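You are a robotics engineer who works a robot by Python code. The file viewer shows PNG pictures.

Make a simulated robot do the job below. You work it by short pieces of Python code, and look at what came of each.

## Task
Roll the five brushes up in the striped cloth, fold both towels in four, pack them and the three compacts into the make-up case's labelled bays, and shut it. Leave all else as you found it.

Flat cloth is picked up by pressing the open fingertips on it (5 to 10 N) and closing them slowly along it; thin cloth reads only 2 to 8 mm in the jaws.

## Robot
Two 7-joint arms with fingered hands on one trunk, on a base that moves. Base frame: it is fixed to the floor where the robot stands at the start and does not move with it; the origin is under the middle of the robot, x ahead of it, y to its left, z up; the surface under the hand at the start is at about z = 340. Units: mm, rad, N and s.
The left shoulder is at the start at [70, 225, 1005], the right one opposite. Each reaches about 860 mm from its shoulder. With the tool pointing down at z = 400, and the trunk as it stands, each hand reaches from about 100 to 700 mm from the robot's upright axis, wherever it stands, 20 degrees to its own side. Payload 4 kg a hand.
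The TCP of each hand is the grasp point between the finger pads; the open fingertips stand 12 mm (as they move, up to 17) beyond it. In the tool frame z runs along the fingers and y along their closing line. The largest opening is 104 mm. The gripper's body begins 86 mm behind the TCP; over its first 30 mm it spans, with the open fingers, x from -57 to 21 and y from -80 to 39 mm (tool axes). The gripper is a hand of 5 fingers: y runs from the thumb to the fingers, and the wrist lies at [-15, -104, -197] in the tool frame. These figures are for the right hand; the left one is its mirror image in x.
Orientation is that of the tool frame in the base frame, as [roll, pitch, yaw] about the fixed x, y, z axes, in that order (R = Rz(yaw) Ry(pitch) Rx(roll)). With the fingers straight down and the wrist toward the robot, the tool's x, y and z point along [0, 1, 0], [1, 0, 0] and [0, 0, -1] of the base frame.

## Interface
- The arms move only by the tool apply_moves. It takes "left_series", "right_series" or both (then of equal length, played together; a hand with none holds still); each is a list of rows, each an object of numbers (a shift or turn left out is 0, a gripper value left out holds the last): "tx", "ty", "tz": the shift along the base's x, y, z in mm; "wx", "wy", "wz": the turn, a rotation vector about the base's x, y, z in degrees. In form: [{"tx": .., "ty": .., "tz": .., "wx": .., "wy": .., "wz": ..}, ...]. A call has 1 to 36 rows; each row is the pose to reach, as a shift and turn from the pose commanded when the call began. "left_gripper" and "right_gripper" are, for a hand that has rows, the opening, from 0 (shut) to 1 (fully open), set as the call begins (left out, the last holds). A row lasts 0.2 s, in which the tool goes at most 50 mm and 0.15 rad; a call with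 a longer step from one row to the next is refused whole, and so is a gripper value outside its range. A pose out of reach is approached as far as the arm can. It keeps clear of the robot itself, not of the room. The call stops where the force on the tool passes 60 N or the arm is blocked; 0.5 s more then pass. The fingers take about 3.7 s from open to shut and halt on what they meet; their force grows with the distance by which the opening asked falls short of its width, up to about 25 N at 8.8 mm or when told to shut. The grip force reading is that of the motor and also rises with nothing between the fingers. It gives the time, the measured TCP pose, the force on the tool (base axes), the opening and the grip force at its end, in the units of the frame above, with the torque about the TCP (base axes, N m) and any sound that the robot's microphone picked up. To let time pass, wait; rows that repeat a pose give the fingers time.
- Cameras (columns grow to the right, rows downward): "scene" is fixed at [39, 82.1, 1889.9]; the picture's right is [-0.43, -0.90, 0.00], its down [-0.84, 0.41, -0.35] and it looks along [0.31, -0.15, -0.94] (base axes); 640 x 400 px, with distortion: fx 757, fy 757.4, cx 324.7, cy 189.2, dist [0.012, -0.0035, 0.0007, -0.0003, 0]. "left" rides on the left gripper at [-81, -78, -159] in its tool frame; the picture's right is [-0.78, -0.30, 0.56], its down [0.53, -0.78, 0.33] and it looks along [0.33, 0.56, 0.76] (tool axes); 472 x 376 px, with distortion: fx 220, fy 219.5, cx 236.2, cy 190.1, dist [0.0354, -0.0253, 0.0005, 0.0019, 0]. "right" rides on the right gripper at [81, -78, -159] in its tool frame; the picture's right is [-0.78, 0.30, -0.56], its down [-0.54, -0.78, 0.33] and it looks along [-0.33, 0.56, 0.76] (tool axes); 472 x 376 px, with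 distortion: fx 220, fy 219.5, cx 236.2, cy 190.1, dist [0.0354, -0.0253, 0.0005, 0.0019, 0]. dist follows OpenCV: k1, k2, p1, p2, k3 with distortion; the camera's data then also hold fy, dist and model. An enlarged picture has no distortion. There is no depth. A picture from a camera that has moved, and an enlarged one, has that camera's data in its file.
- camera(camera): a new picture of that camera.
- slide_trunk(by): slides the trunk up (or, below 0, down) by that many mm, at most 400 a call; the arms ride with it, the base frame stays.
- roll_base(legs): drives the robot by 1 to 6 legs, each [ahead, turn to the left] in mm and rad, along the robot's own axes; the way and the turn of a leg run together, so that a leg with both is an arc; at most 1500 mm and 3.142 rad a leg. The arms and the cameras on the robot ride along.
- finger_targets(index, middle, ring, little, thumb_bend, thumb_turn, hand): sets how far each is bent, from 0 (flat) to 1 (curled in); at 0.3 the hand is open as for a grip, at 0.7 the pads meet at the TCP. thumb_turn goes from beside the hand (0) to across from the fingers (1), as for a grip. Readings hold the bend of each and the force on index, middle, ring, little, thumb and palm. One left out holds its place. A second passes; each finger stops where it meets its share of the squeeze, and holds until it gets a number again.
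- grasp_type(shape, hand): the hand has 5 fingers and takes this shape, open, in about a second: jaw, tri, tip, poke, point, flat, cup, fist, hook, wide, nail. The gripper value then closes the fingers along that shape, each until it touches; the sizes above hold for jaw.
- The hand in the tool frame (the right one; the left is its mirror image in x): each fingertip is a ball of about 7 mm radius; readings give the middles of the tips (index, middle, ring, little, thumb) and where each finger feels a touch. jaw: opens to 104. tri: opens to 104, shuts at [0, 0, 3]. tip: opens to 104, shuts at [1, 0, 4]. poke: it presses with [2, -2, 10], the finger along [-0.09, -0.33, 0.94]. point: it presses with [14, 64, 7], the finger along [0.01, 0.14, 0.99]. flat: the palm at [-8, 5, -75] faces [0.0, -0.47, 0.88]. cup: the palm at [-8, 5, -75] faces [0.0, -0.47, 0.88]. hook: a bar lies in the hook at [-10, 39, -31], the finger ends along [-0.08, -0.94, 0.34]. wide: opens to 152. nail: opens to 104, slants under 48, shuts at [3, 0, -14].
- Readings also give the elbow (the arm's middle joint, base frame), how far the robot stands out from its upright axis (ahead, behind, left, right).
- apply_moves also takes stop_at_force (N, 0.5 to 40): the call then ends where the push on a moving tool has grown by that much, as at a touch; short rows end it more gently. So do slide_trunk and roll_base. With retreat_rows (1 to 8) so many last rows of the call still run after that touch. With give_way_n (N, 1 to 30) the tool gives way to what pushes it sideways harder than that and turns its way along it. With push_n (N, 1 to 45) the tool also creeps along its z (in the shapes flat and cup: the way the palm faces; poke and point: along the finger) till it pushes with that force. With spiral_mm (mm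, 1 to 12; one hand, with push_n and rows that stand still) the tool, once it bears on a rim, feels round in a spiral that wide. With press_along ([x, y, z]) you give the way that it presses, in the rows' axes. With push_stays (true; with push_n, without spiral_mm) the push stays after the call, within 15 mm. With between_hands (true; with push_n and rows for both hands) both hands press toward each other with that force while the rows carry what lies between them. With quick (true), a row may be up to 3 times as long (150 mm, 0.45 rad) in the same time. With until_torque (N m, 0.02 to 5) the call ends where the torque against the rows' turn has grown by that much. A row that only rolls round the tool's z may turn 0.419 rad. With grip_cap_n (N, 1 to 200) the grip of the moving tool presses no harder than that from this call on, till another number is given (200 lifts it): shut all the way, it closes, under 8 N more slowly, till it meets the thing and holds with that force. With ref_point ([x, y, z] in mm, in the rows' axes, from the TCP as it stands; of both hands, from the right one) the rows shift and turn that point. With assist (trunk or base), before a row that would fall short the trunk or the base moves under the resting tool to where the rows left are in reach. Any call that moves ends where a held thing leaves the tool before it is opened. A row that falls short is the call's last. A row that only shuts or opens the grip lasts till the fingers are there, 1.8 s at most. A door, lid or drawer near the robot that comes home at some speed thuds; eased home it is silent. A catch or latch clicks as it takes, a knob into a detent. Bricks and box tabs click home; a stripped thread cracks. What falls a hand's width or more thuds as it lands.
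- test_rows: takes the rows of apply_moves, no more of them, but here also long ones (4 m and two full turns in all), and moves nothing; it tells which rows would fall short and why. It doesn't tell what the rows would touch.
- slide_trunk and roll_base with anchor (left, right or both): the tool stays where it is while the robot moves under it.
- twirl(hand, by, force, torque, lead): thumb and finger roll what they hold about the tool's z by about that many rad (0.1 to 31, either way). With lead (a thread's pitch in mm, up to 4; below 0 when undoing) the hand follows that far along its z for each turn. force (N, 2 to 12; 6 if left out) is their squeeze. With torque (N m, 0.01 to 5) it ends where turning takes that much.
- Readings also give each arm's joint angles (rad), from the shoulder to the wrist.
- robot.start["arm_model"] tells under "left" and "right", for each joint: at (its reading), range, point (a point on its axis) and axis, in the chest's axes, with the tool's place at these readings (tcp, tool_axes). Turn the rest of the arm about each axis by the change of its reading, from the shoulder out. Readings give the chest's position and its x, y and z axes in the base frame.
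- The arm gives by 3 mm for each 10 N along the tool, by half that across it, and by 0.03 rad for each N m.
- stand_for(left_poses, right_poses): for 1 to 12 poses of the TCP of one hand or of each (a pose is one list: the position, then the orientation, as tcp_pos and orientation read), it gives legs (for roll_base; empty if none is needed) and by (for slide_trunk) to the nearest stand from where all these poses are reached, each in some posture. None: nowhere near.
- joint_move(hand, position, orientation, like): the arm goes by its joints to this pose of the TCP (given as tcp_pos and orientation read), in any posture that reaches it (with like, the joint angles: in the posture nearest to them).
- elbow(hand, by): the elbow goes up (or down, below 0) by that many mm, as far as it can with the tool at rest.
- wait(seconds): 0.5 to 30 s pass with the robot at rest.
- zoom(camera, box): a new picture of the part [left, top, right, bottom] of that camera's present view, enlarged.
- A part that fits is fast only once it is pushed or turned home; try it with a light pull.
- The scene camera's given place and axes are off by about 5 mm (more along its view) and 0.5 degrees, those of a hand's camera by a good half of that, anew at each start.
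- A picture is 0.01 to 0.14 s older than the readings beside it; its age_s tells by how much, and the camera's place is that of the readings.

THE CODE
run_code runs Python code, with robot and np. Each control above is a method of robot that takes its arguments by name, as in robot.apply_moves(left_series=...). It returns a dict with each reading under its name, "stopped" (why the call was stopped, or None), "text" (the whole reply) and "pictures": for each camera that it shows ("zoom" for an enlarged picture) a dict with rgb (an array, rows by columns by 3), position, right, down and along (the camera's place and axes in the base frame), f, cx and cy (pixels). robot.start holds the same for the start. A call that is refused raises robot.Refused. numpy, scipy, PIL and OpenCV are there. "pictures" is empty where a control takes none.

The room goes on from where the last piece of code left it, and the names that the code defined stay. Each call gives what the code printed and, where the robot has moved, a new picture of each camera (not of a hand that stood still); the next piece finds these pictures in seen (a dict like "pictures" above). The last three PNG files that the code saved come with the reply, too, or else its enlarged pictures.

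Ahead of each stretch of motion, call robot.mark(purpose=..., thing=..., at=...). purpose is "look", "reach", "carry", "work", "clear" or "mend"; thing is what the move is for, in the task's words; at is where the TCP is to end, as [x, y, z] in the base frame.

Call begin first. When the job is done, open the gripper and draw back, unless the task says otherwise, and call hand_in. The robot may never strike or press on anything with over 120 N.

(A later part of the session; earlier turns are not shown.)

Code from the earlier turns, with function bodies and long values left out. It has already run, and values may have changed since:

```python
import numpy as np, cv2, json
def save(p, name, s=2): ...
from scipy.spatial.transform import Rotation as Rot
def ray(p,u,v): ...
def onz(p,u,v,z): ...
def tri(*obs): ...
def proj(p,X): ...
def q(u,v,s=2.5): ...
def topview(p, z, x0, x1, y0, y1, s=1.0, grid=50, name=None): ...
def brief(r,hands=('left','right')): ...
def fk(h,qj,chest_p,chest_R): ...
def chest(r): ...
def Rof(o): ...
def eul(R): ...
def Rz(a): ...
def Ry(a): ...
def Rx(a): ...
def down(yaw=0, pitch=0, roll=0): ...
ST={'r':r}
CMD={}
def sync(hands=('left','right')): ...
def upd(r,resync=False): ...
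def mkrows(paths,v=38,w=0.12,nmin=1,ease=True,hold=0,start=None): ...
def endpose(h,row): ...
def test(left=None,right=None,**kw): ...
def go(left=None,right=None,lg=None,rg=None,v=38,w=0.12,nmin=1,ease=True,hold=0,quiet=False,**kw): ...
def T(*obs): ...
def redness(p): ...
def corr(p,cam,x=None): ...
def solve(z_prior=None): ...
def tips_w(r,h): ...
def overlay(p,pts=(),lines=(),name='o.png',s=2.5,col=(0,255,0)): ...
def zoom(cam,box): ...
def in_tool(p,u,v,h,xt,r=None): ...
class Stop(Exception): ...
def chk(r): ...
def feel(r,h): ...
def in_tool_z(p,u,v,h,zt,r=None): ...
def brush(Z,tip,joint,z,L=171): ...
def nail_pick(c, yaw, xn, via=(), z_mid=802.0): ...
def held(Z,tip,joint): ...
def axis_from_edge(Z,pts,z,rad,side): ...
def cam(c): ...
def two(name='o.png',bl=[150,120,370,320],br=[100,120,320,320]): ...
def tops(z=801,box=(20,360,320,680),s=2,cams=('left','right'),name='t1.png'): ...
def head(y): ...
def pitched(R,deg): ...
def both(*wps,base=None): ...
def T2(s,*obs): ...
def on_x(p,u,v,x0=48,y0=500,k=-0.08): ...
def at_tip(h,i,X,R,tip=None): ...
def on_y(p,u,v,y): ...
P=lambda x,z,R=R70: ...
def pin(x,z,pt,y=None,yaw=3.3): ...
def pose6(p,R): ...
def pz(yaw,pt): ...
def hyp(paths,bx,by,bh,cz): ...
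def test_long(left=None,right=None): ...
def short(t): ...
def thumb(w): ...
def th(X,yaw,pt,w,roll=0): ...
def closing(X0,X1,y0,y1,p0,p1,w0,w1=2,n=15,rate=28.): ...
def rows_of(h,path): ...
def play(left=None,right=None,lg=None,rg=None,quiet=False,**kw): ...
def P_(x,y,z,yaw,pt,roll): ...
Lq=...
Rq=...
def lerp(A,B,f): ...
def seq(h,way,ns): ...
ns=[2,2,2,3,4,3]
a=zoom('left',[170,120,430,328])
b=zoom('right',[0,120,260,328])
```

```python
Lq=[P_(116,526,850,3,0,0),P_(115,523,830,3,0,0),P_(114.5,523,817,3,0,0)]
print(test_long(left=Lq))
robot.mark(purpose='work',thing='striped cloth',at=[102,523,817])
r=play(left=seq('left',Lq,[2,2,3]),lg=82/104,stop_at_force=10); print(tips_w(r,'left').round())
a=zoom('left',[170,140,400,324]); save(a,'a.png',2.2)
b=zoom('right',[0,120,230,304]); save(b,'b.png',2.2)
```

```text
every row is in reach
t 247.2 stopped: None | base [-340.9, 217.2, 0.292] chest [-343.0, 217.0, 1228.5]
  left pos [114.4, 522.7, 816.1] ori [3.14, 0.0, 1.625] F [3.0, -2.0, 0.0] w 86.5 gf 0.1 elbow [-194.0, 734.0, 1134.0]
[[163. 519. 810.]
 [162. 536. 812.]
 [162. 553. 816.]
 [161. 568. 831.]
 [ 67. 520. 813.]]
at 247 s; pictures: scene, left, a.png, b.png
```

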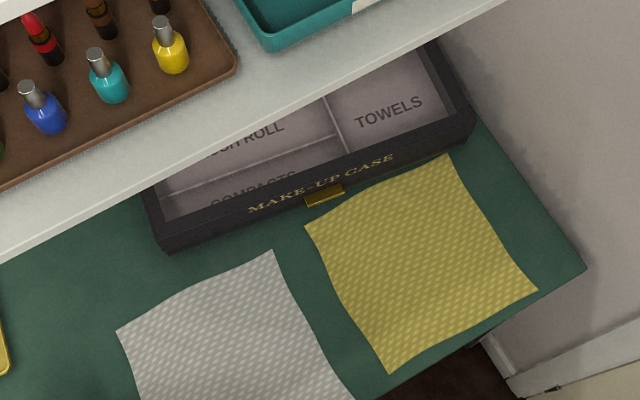

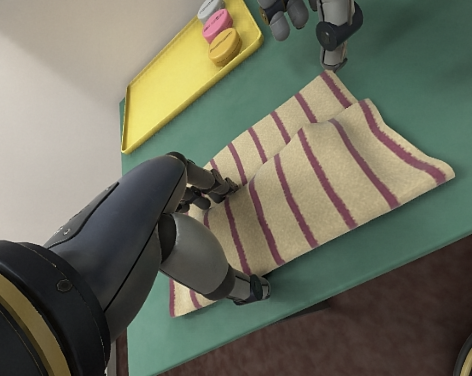

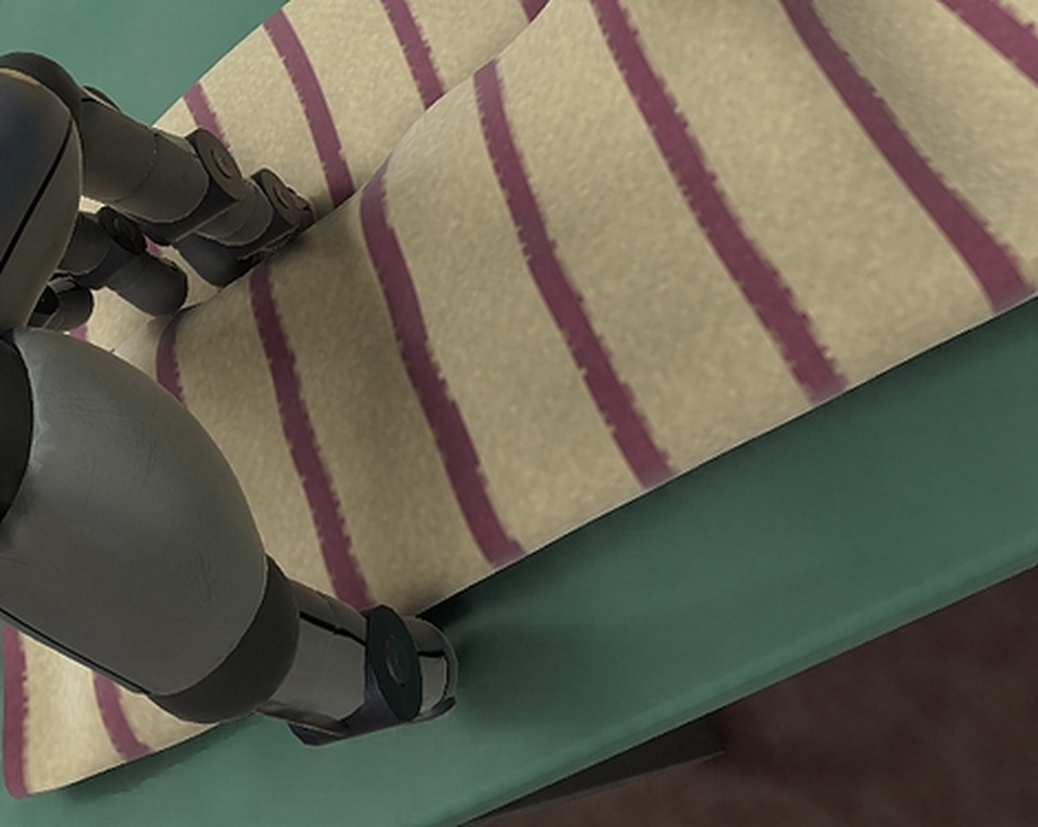

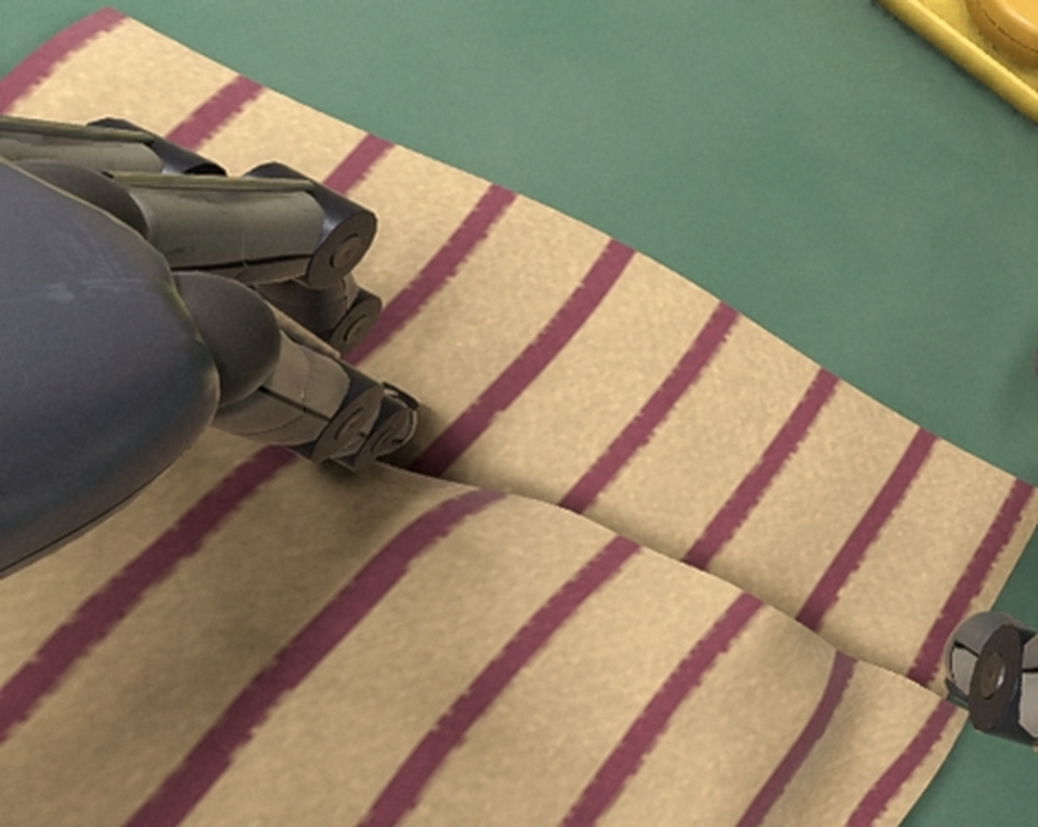

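```python
Lq=[P_(101,522.5,816.3,3,0,0)]
r=play(left=seq('left',Lq,[7])+[Lq[0]]*3,lg=44/104,grip_cap_n=14); print(tips_w(r,'left').round(),r['left_finger forces'])
a=zoom('left',[150,110,470,366]); save(a,'a.png',2.2)
b=zoom('right',[0,120,280,344]); save(b,'b.png',2.2)
ps=tops(801,(20,300,340,680),2.5)
```

```text
t 249.7 stopped: None | base [-340.9, 217.2, 0.292] chest [-343.0, 216.8, 1228.6]
  left pos [101.9, 522.6, 816.9] ori [3.138, 0.0, 1.625] F [3.0, -2.1, 1.9] w 58.7 gf 5.2 elbow [-203.0, 738.0, 1134.0]
[[149. 519. 812.]
 [136. 536. 814.]
 [136. 552. 815.]
 [137. 567. 830.]
 [ 74. 520. 815.]] [0.0, 1.9, 0.0, 0.1, 3.4, 0.0]
at 251 s; pictures: scene, left, a.png, b.png, t1.png
```

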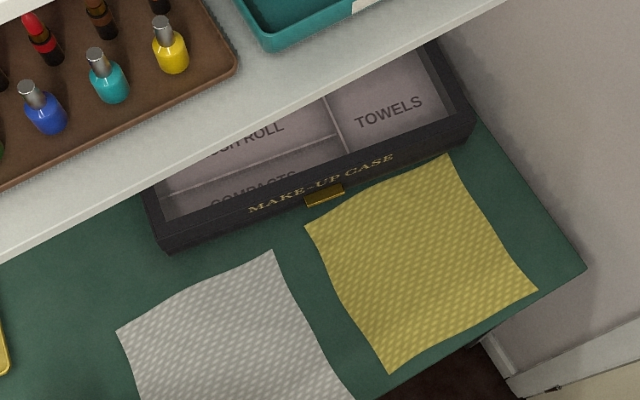

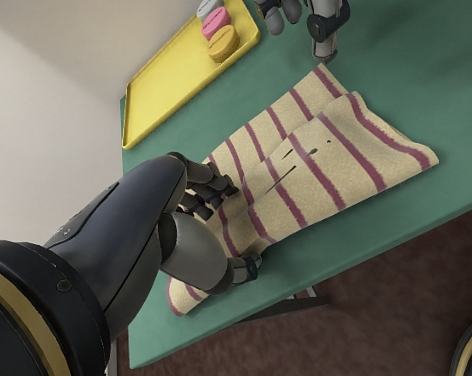

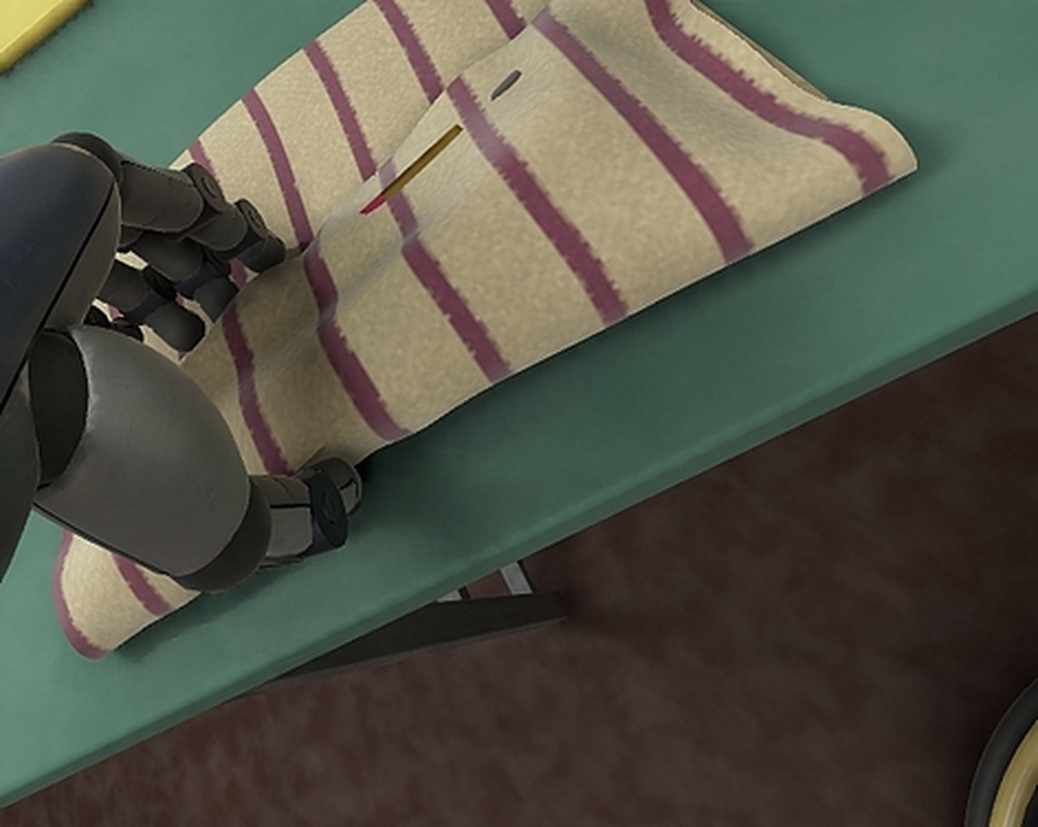

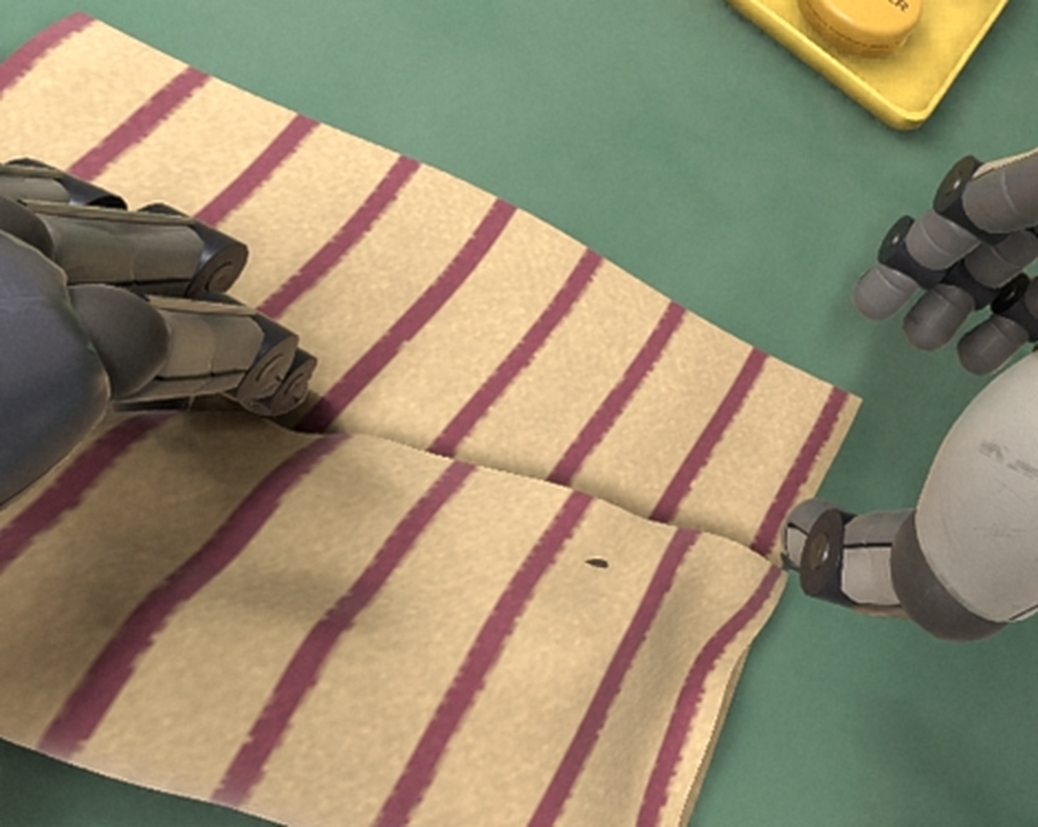

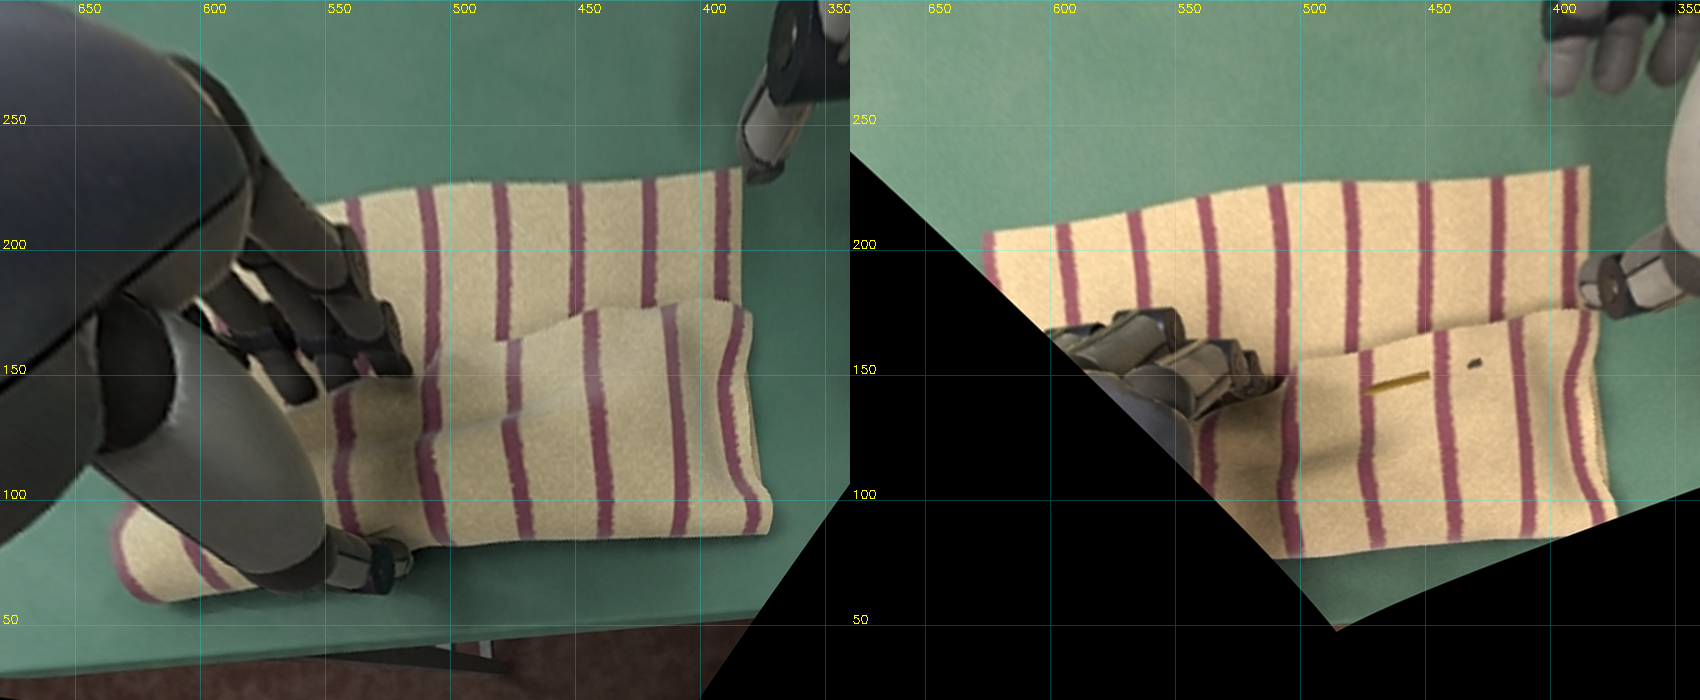

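```python
Lq=[P_(100,525,819,3,0,-2),P_(99,545,821,3,0,-8),P_(98,561,819,3,0,-14),P_(98,561,817.5,3,0,-14)]
Rq=[P_(170,410,866,8,0,12),P_(132,432,858,9,0,14),P_(129,438,832,9,0,14),P_(129,438,817.5,9,0,14)]
t=test(left=Lq,right=Rq,v=10)
print(test_long(left=Lq+[P_(96,561,817.5,3,0,-14)],right=Rq+[P_(111,436,817.5,8,0,14)]))
```

```text
14 rows: every row is in reach
left fingertips at the last pose, as now bent (base frame): [[142.0, 557.0, 813.0], [130.0, 573.0, 809.0], [128.0, 590.0, 809.0], [129.0, 607.0, 818.0], [70.0, 557.0, 814.0]]
right fingertips at the last pose, as now bent (base frame): [[158.0, 450.0, 814.0], [160.0, 433.0, 811.0], [164.0, 416.0, 810.0], [169.0, 400.0, 818.0], [95.0, 434.0, 814.0]]
every row is in reach
at 253 s; pictures: scene
```

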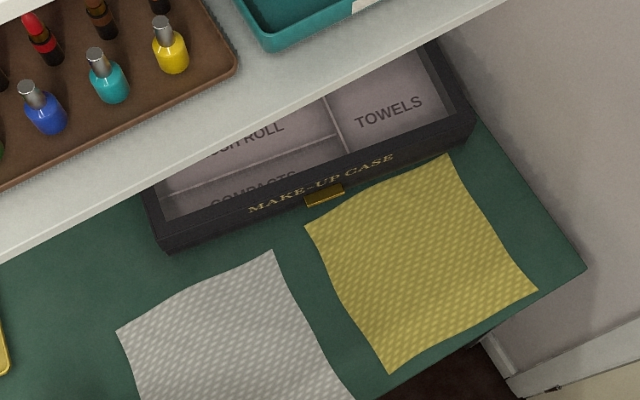

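```python
Lq=[P_(100,525,819,3,0,-2),P_(99,545,821,3,0,-9),P_(98,561,819,3,0,-15),P_(98,561,818,3,0,-15)]
Rq=[P_(172,412,866,8,0,12),P_(128,440,860,9,0,15),P_(124,446,834,9,0,15),P_(124,446,818,9,0,15)]
ns=[3,4,3,3]
Ls,Rs=seq('left',Lq,ns),seq('right',Rq,ns)
tt=test_long(left=Ls,right=Rs); print(tt)
if 'every row' in tt:
    robot.mark(purpose='work',thing='striped cloth',at=Rq[-1][0].tolist())
    r=play(left=Ls,right=Rs,lg=70/104,rg=88/104); print(tips_w(r,'left').round(),tips_w(r,'right').round())
    a=cam('left');b=cam('right'); save(np.hstack([a['rgb'],b['rgb']]),'a.png',1.8)
```

```text
every row is in reach
t 258.3 stopped: None | base [-340.9, 217.2, 0.292] chest [-343.0, 217.0, 1228.6]
  left pos [98.5, 560.7, 817.5] ori [-3.138, 0.26, 1.626] F [-0.5, -4.0, -0.9] w 68.9 gf 0.1 elbow [-244.0, 759.0, 1152.0]
  right pos [123.4, 445.8, 817.3] ori [3.138, -0.265, 1.729] F [-0.6, -1.5, 2.9] w 88.2 gf 0.0 elbow [-28.0, 62.0, 957.0]
[[141. 556. 815.]
 [140. 572. 811.]
 [140. 590. 811.]
 [141. 608. 819.]
 [ 56. 558. 815.]] [[173. 460. 815.]
 [175. 445. 811.]
 [178. 428. 809.]
 [181. 409. 822.]
 [ 72. 438. 814.]]
at 258 s; pictures: scene, right, left, a.png
```

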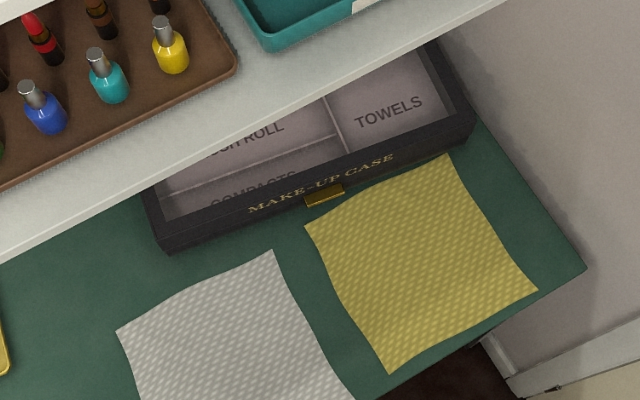

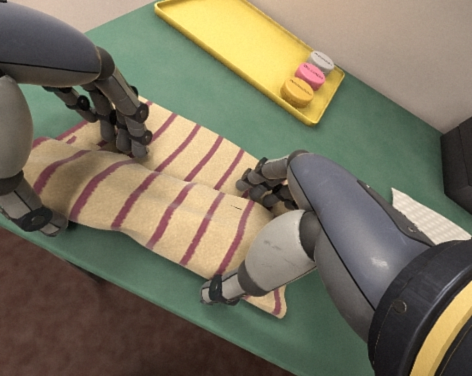

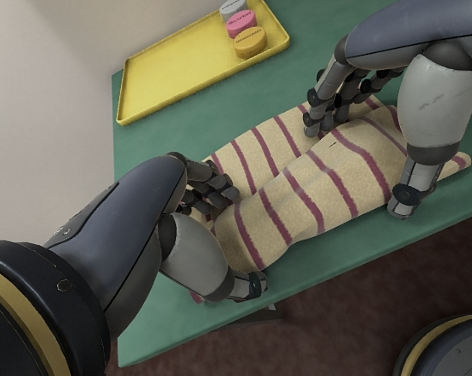

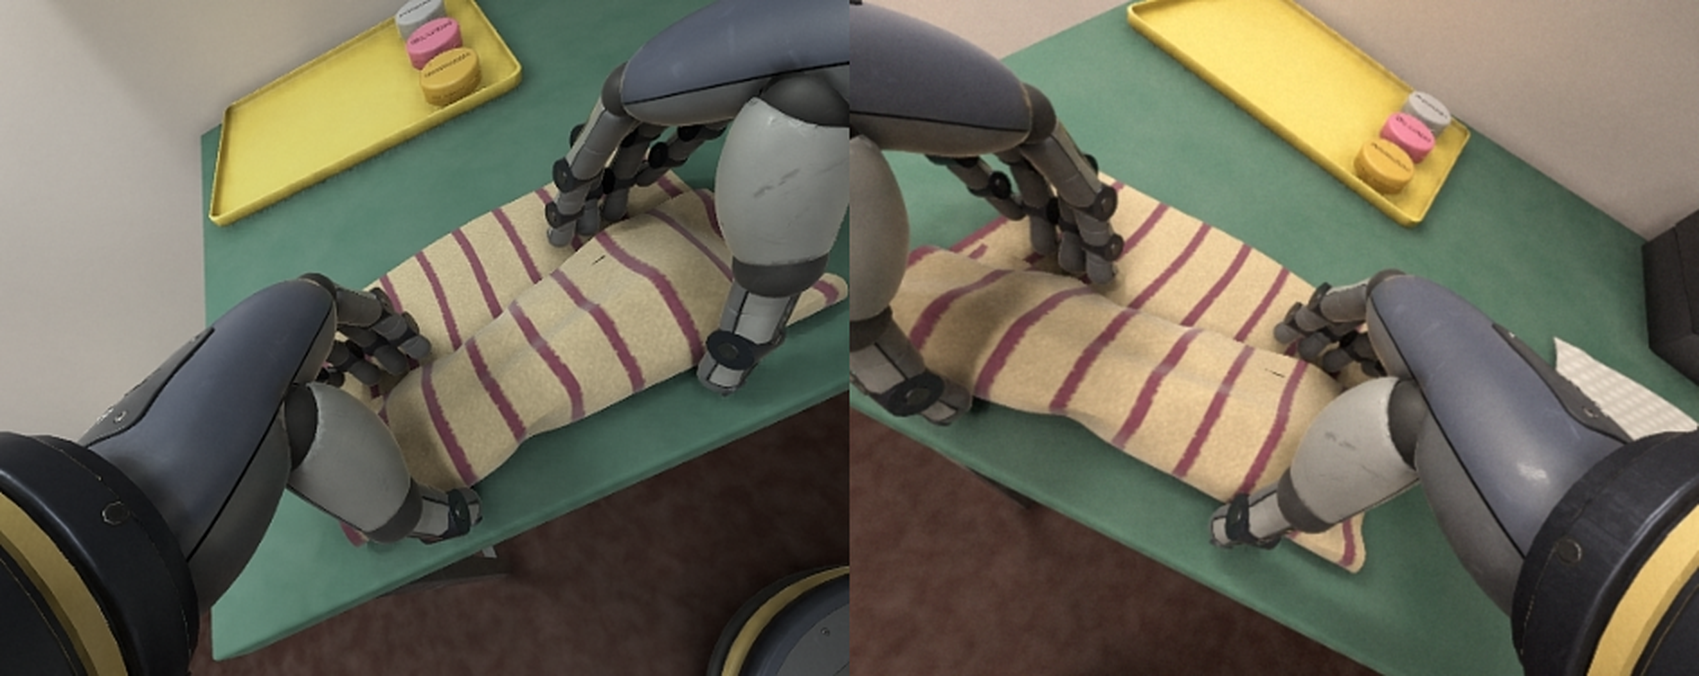

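```python
Lq=[P_(99,561,818.5,4,0,-15)]; Rq=[P_(112,445,819,6,0,15)]
r=play(left=seq('left',Lq,[8])+[Lq[0]]*2,right=seq('right',Rq,[8])+[Rq[0]]*2,lg=40/104,rg=40/104,grip_cap_n=12)
print(tips_w(r,'left').round(),tips_w(r,'right').round(),r['left_finger forces'],r['right_finger forces'])
a=cam('left');b=cam('right'); save(np.hstack([a['rgb'],b['rgb']]),'a.png',1.8)
ps=tops(801,(20,300,340,680),2.5)
```

```text
t 260.4 stopped: None | base [-340.9, 217.2, 0.292] chest [-343.9, 216.4, 1228.6]
  left pos [99.3, 560.9, 820.1] ori [-3.142, 0.26, 1.641] F [0.2, -2.4, 4.9] w 44.0 gf 4.7 elbow [-245.0, 760.0, 1151.0]
  right pos [111.2, 445.0, 820.7] ori [3.136, -0.267, 1.68] F [3.5, -1.5, 7.0] w 44.0 gf 5.1 elbow [-37.0, 66.0, 952.0]
[[130. 554. 818.]
 [129. 572. 814.]
 [122. 590. 813.]
 [123. 607. 821.]
 [ 70. 559. 817.]] [[138. 454. 819.]
 [140. 439. 814.]
 [143. 421. 814.]
 [139. 403. 821.]
 [ 78. 442. 818.]] [3.1, 2.9, 0.1, 0.1, 6.1, 0.0] [2.6, 2.8, 0.6, 0.1, 5.0, 0.1]
at 261 s; pictures: scene, right, left, a.png, t1.png
```

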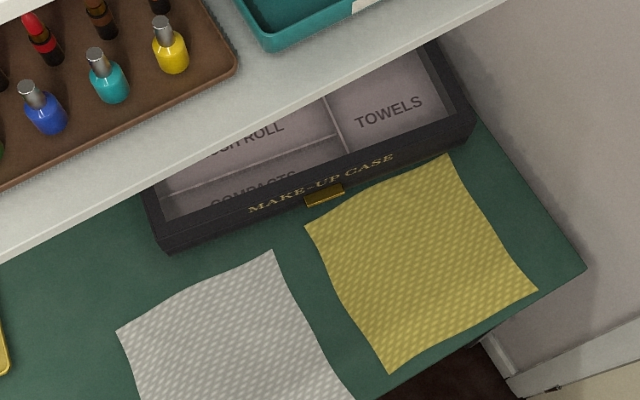

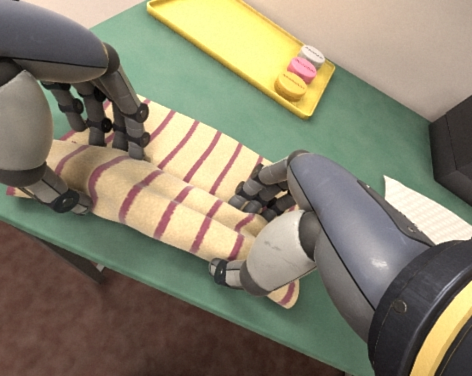

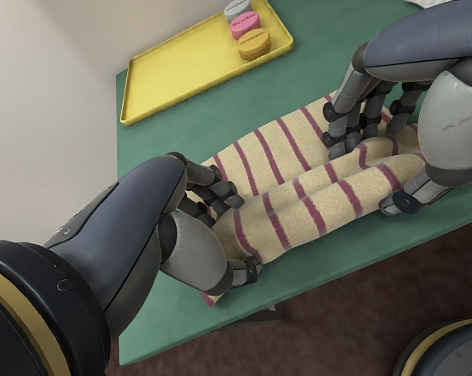

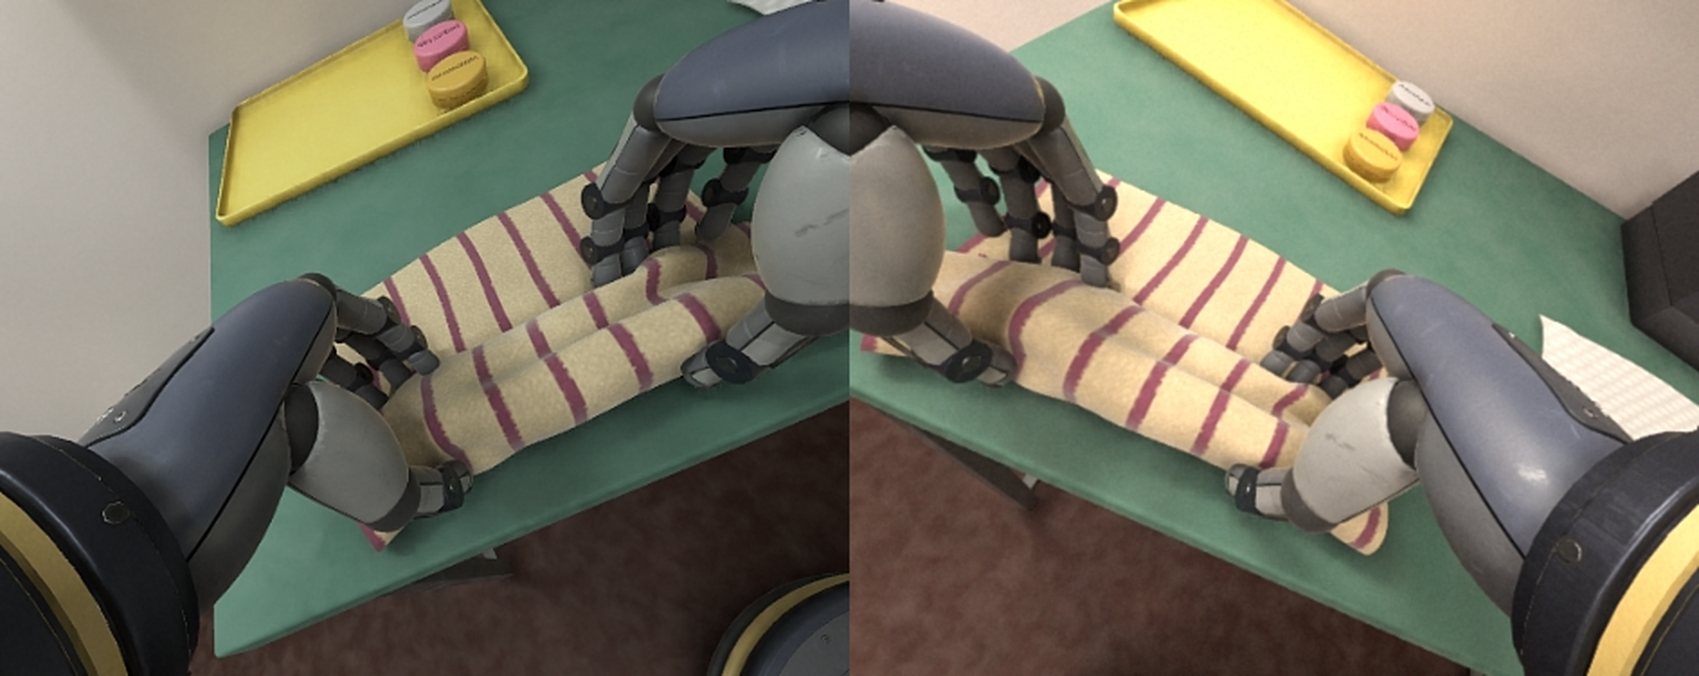

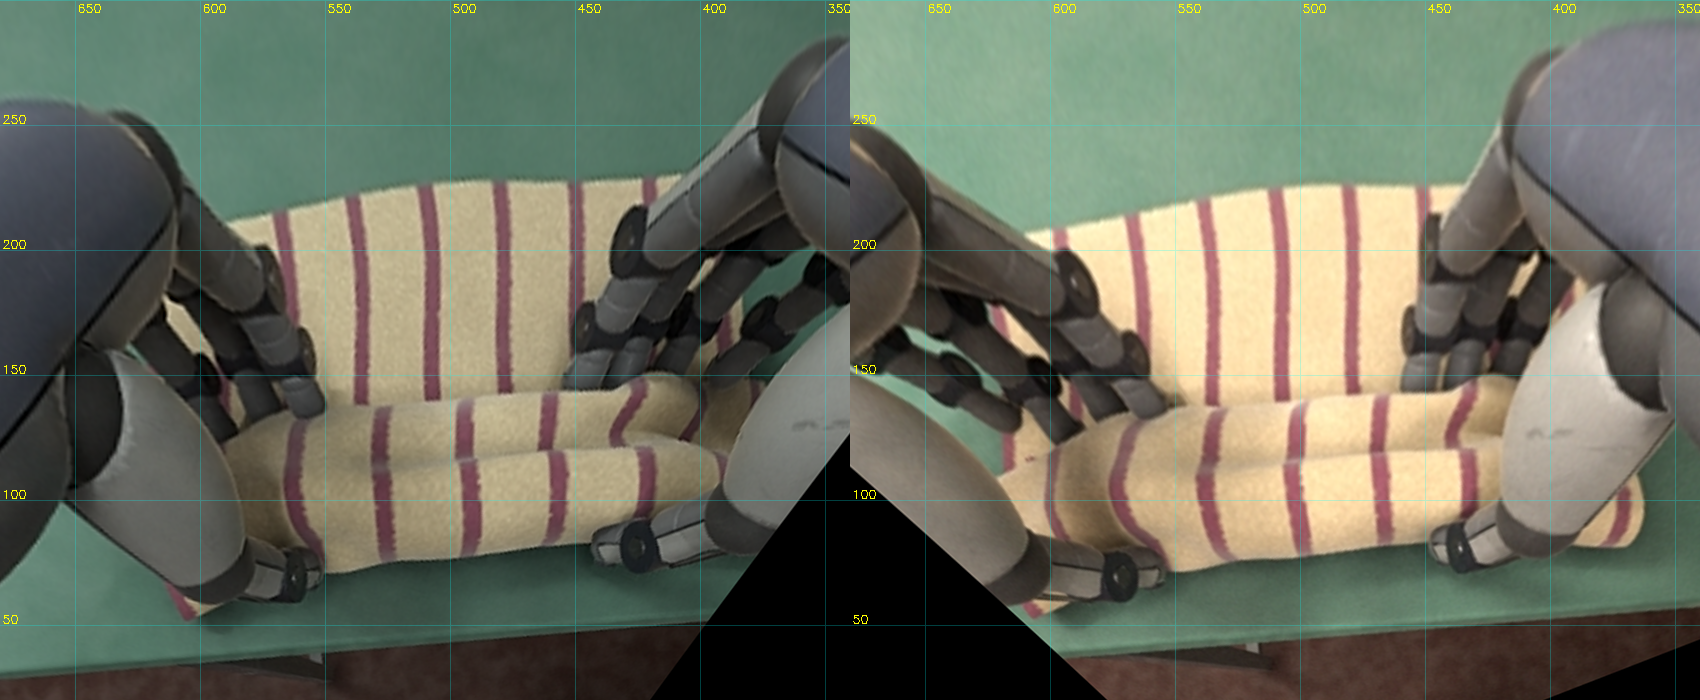

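```python
sync()
Lq=[P_(99,561,821,4,0,-15),P_(99,563,835,4,0,-14),P_(104,570,860,4,0,-11),P_(150,592,860,5,0,-6),P_(176,598,838,6,0,-4)]
Rq=[P_(111,445,821.5,6,0,15),P_(111,443,835,6,0,14),P_(117,436,860,6,0,11),P_(168,410,860,6,0,6),P_(198,404,838,6,0,4)]
ns=[2,1,2,3,3]
Ls,Rs=seq('left',Lq,ns),seq('right',Rq,ns)
tt=test_long(left=Ls+[P_(176,598,812,6,0,-4)],right=Rs+[P_(198,404,812,6,0,4)]); print(tt)
if 'every row' in tt:
    robot.mark(purpose='reach',thing='striped cloth',at=Lq[-1][0].tolist())
    r=play(left=Ls,right=Rs,lg=52/104,rg=52/104); print(tips_w(r,'left').round(),tips_w(r,'right').round())
    ps=tops(801,(20,300,340,680),2.5)
    a=cam('left');b=cam('right'); save(np.hstack([a['rgb'],b['rgb']]),'a.png',1.8)
```

```text
every row is in reach
t 263.8 stopped: None | base [-340.9, 217.2, 0.292] chest [-343.4, 217.2, 1228.3]
  left pos [175.0, 598.4, 835.6] ori [-3.14, 0.073, 1.679] F [0.6, -1.7, 0.2] w 51.9 gf 0.0 elbow [-187.0, 737.0, 1160.0]
  right pos [198.2, 404.7, 835.7] ori [-3.136, -0.07, 1.67] F [-0.7, 0.2, 1.0] w 52.1 gf 0.0 elbow [6.0, 73.0, 985.0]
[[208. 597. 832.]
 [207. 612. 831.]
 [205. 629. 833.]
 [205. 646. 845.]
 [142. 594. 833.]] [[230. 414. 832.]
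 [234. 398. 831.]
 [234. 380. 834.]
 [237. 365. 845.]
 [165. 401. 833.]]
at 264 s; pictures: scene, right, left, t1.png, a.png
```

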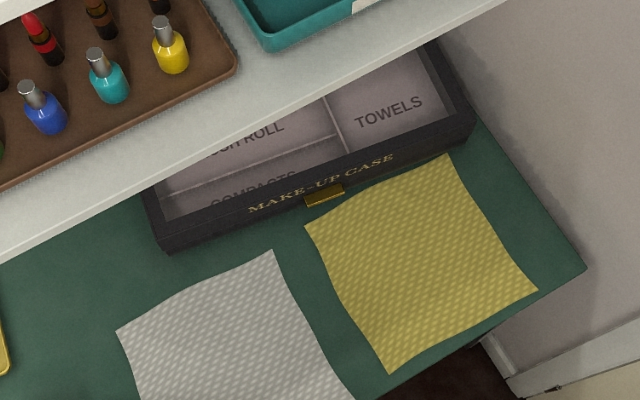

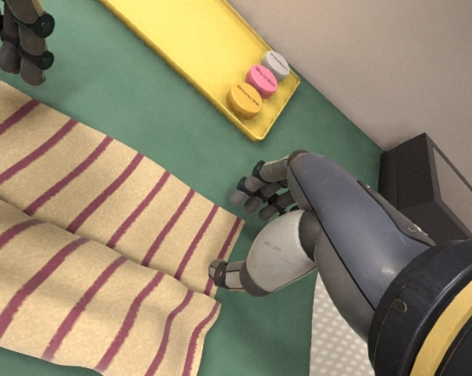

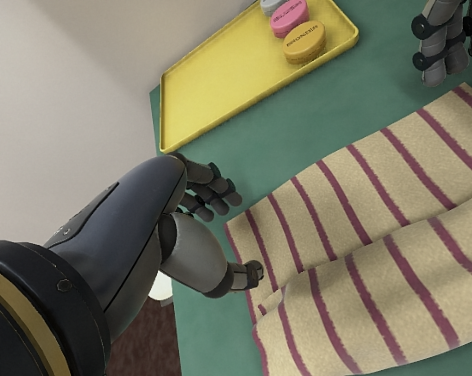

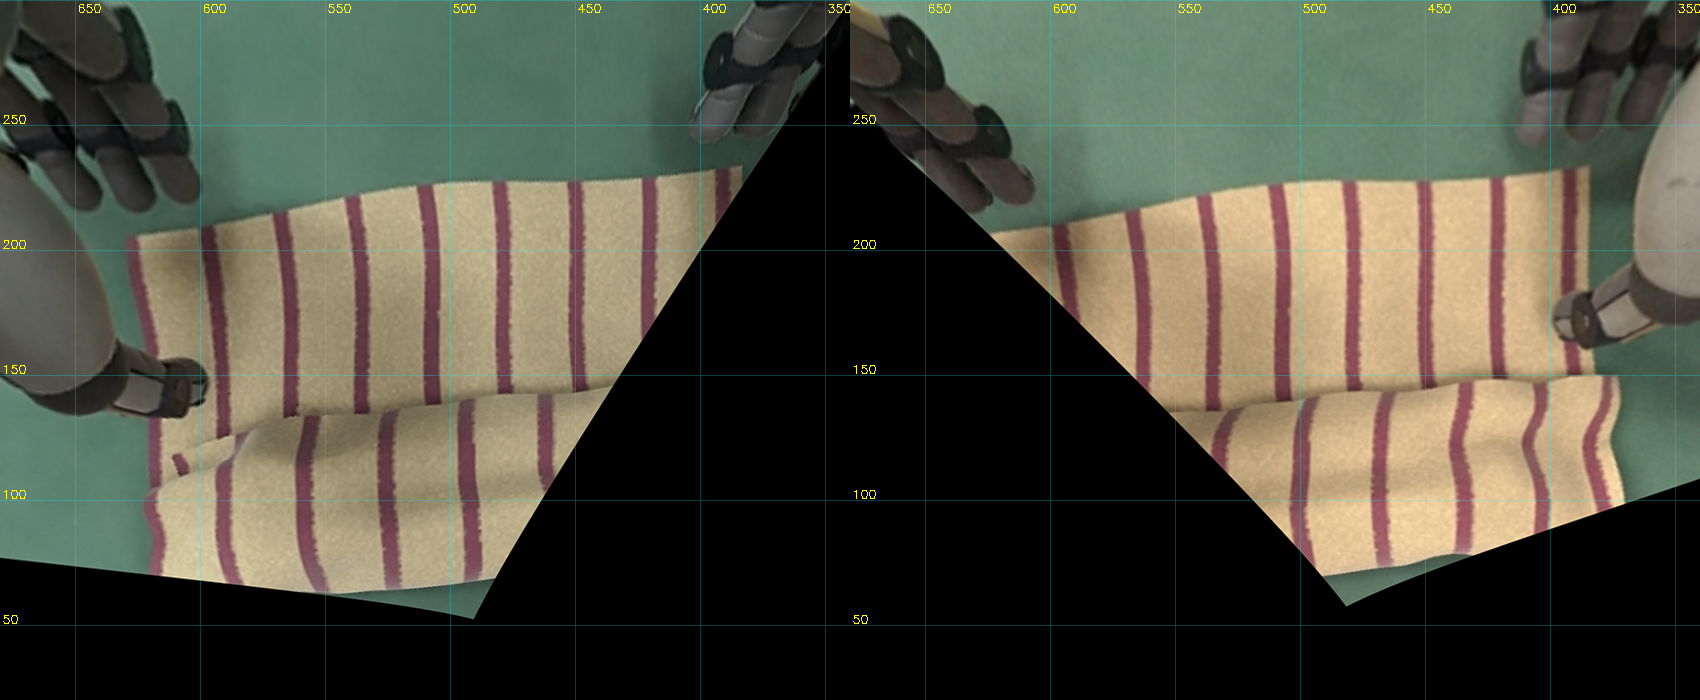

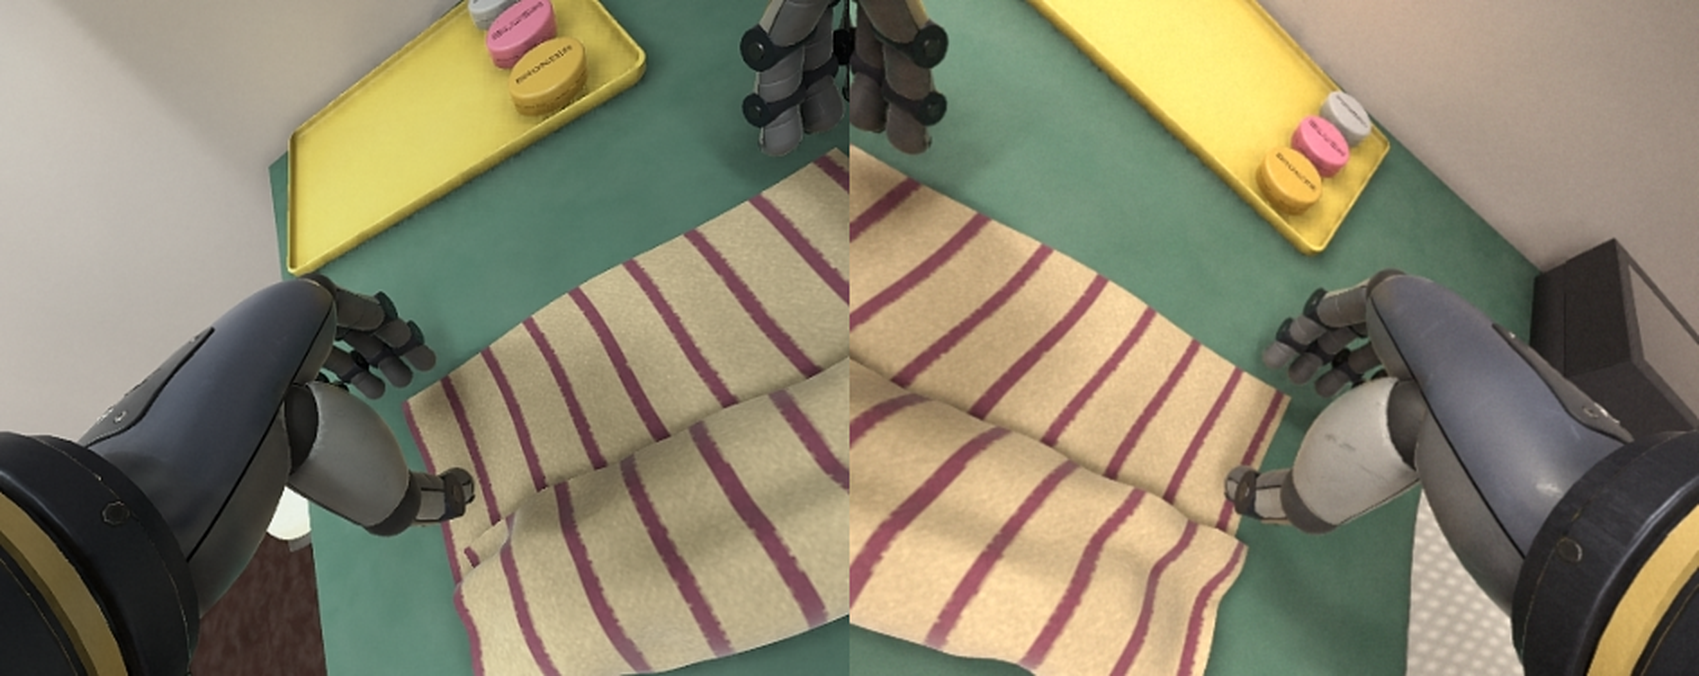

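```python
Lq=[P_(175.5,595,813,6,0,-4)]; Rq=[P_(196,408,813,6,0,4)]
tt=test_long(left=Lq,right=Rq); print(tt)
robot.mark(purpose='reach',thing='striped cloth',at=Lq[-1][0].tolist())
r=play(left=seq('left',Lq,[3]),right=seq('right',Rq,[3])); F0={h:np.array(r[h+'_contact_force']) for h in ('left','right')}
r=play(left=[CMD['left']]*3,right=[CMD['right']]*3,push_n=7)
print(tips_w(r,'left').round(1),tips_w(r,'right').round(1),r['left_finger forces'],r['right_finger forces'])
```

```text
every row is in reach
t 264.8 stopped: None | base [-340.9, 217.2, 0.292] chest [-344.0, 216.3, 1228.4]
  left pos [175.4, 594.9, 812.4] ori [3.138, 0.073, 1.679] F [0.5, -2.6, 1.9] w 51.9 gf 0.1 elbow [-183.0, 731.0, 1146.0]
  right pos [196.2, 408.3, 812.8] ori [3.141, -0.07, 1.67] F [2.3, -1.2, 5.3] w 52.6 gf 0.0 elbow [-1.0, 76.0, 980.0]
t 265.8 stopped: None | base [-340.9, 217.2, 0.292] chest [-344.5, 216.0, 1228.3]
  left pos [175.8, 595.0, 812.2] ori [3.135, 0.072, 1.679] F [-0.2, -2.1, 6.4] w 52.1 gf 0.1 elbow [-184.0, 731.0, 1145.0]
  right pos [196.8, 408.0, 812.7] ori [3.136, -0.07, 1.669] F [2.3, -2.0, 6.9] w 51.9 gf 0.1 elbow [-1.0, 76.0, 980.0]
[[208.8 593.2 808.8]
 [206.9 608.5 807.2]
 [205.6 625.8 809.9]
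 [205.4 642.3 821.8]
 [142.4 591.  808.9]] [[228.9 417.1 809.2]
 [230.5 401.1 807.9]
 [232.6 382.8 811. ]
 [235.8 368.2 822.4]
 [163.5 404.3 809.8]] [0.1, 1.2, 0.0, 0.1, 0.1, 0.0] [0.0, 0.0, 0.1, 0.0, 0.0, 0.0]
at 266 s; pictures: scene, right, left
```

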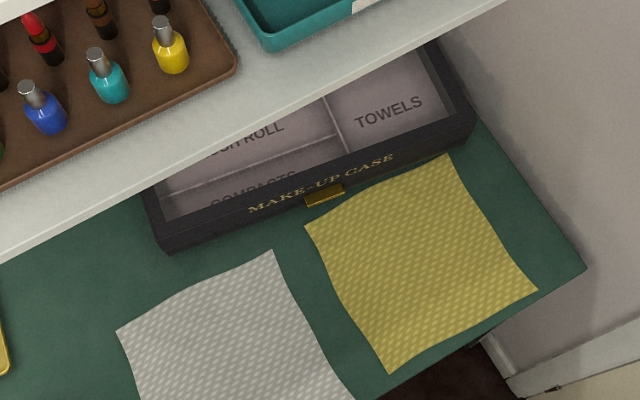

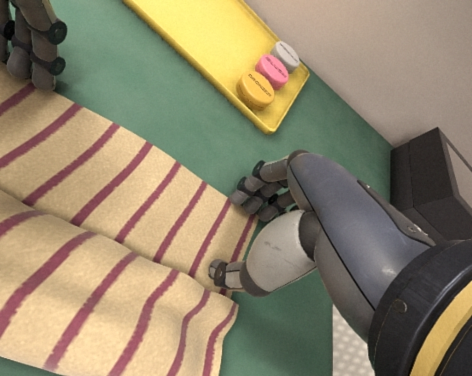

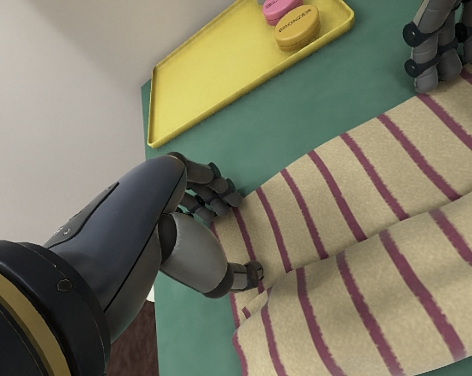

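```python
def shift(h,d): return (CMD[h][0]+np.array(d,float),CMD[h][1])
d=-18*np.array([np.cos(np.radians(6)),np.sin(np.radians(6)),0])
Ls=seq('left',[shift('left',d)],[9]); Rs=seq('right',[shift('right',d)],[9])
robot.mark(purpose='work',thing='striped cloth',at=Ls[-1][0].tolist())
r=play(left=Ls+[Ls[-1]]*3,right=Rs+[Rs[-1]]*3,lg=0,rg=0,push_n=7,grip_cap_n=14)
print(tips_w(r,'left').round(1),tips_w(r,'right').round(1))
a=cam('left');b=cam('right'); save(np.hstack([a['rgb'],b['rgb']]),'a.png',1.8)
a=zoom('left',[190,170,350,298]);b=zoom('right',[0,40,140,152]); save(np.hstack([a['rgb'],b['rgb']]),'b.png',1.8)
a=zoom('left',[350,60,470,156]);b=zoom('right',[140,170,300,298]); save(np.hstack([a['rgb'],b['rgb']]),'c.png',1.8)
```

```text
t 268.7 stopped: None | base [-340.9, 217.2, 0.292] chest [-344.3, 216.2, 1228.3]
  left pos [159.1, 592.5, 811.8] ori [3.133, 0.071, 1.677] F [3.1, -2.6, 4.6] w 15.0 gf 14.1 elbow [-197.0, 738.0, 1143.0]
  right pos [177.6, 407.5, 813.0] ori [3.14, -0.072, 1.67] F [-0.9, -3.0, 7.7] w 12.3 gf 9.5 elbow [-9.0, 72.0, 973.0]
[[162.  585.5 807.9]
 [200.9 607.7 808.3]
 [172.3 622.4 809.1]
 [172.4 636.7 820.9]
 [156.1 594.6 810. ]] [[179.5 415.3 810. ]
 [224.3 401.7 807.9]
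 [180.  379.7 811.4]
 [184.  364.7 822.9]
 [170.3 406.7 809.3]]
at 270 s; pictures: scene, right, left, a.png, b.png, c.png
```

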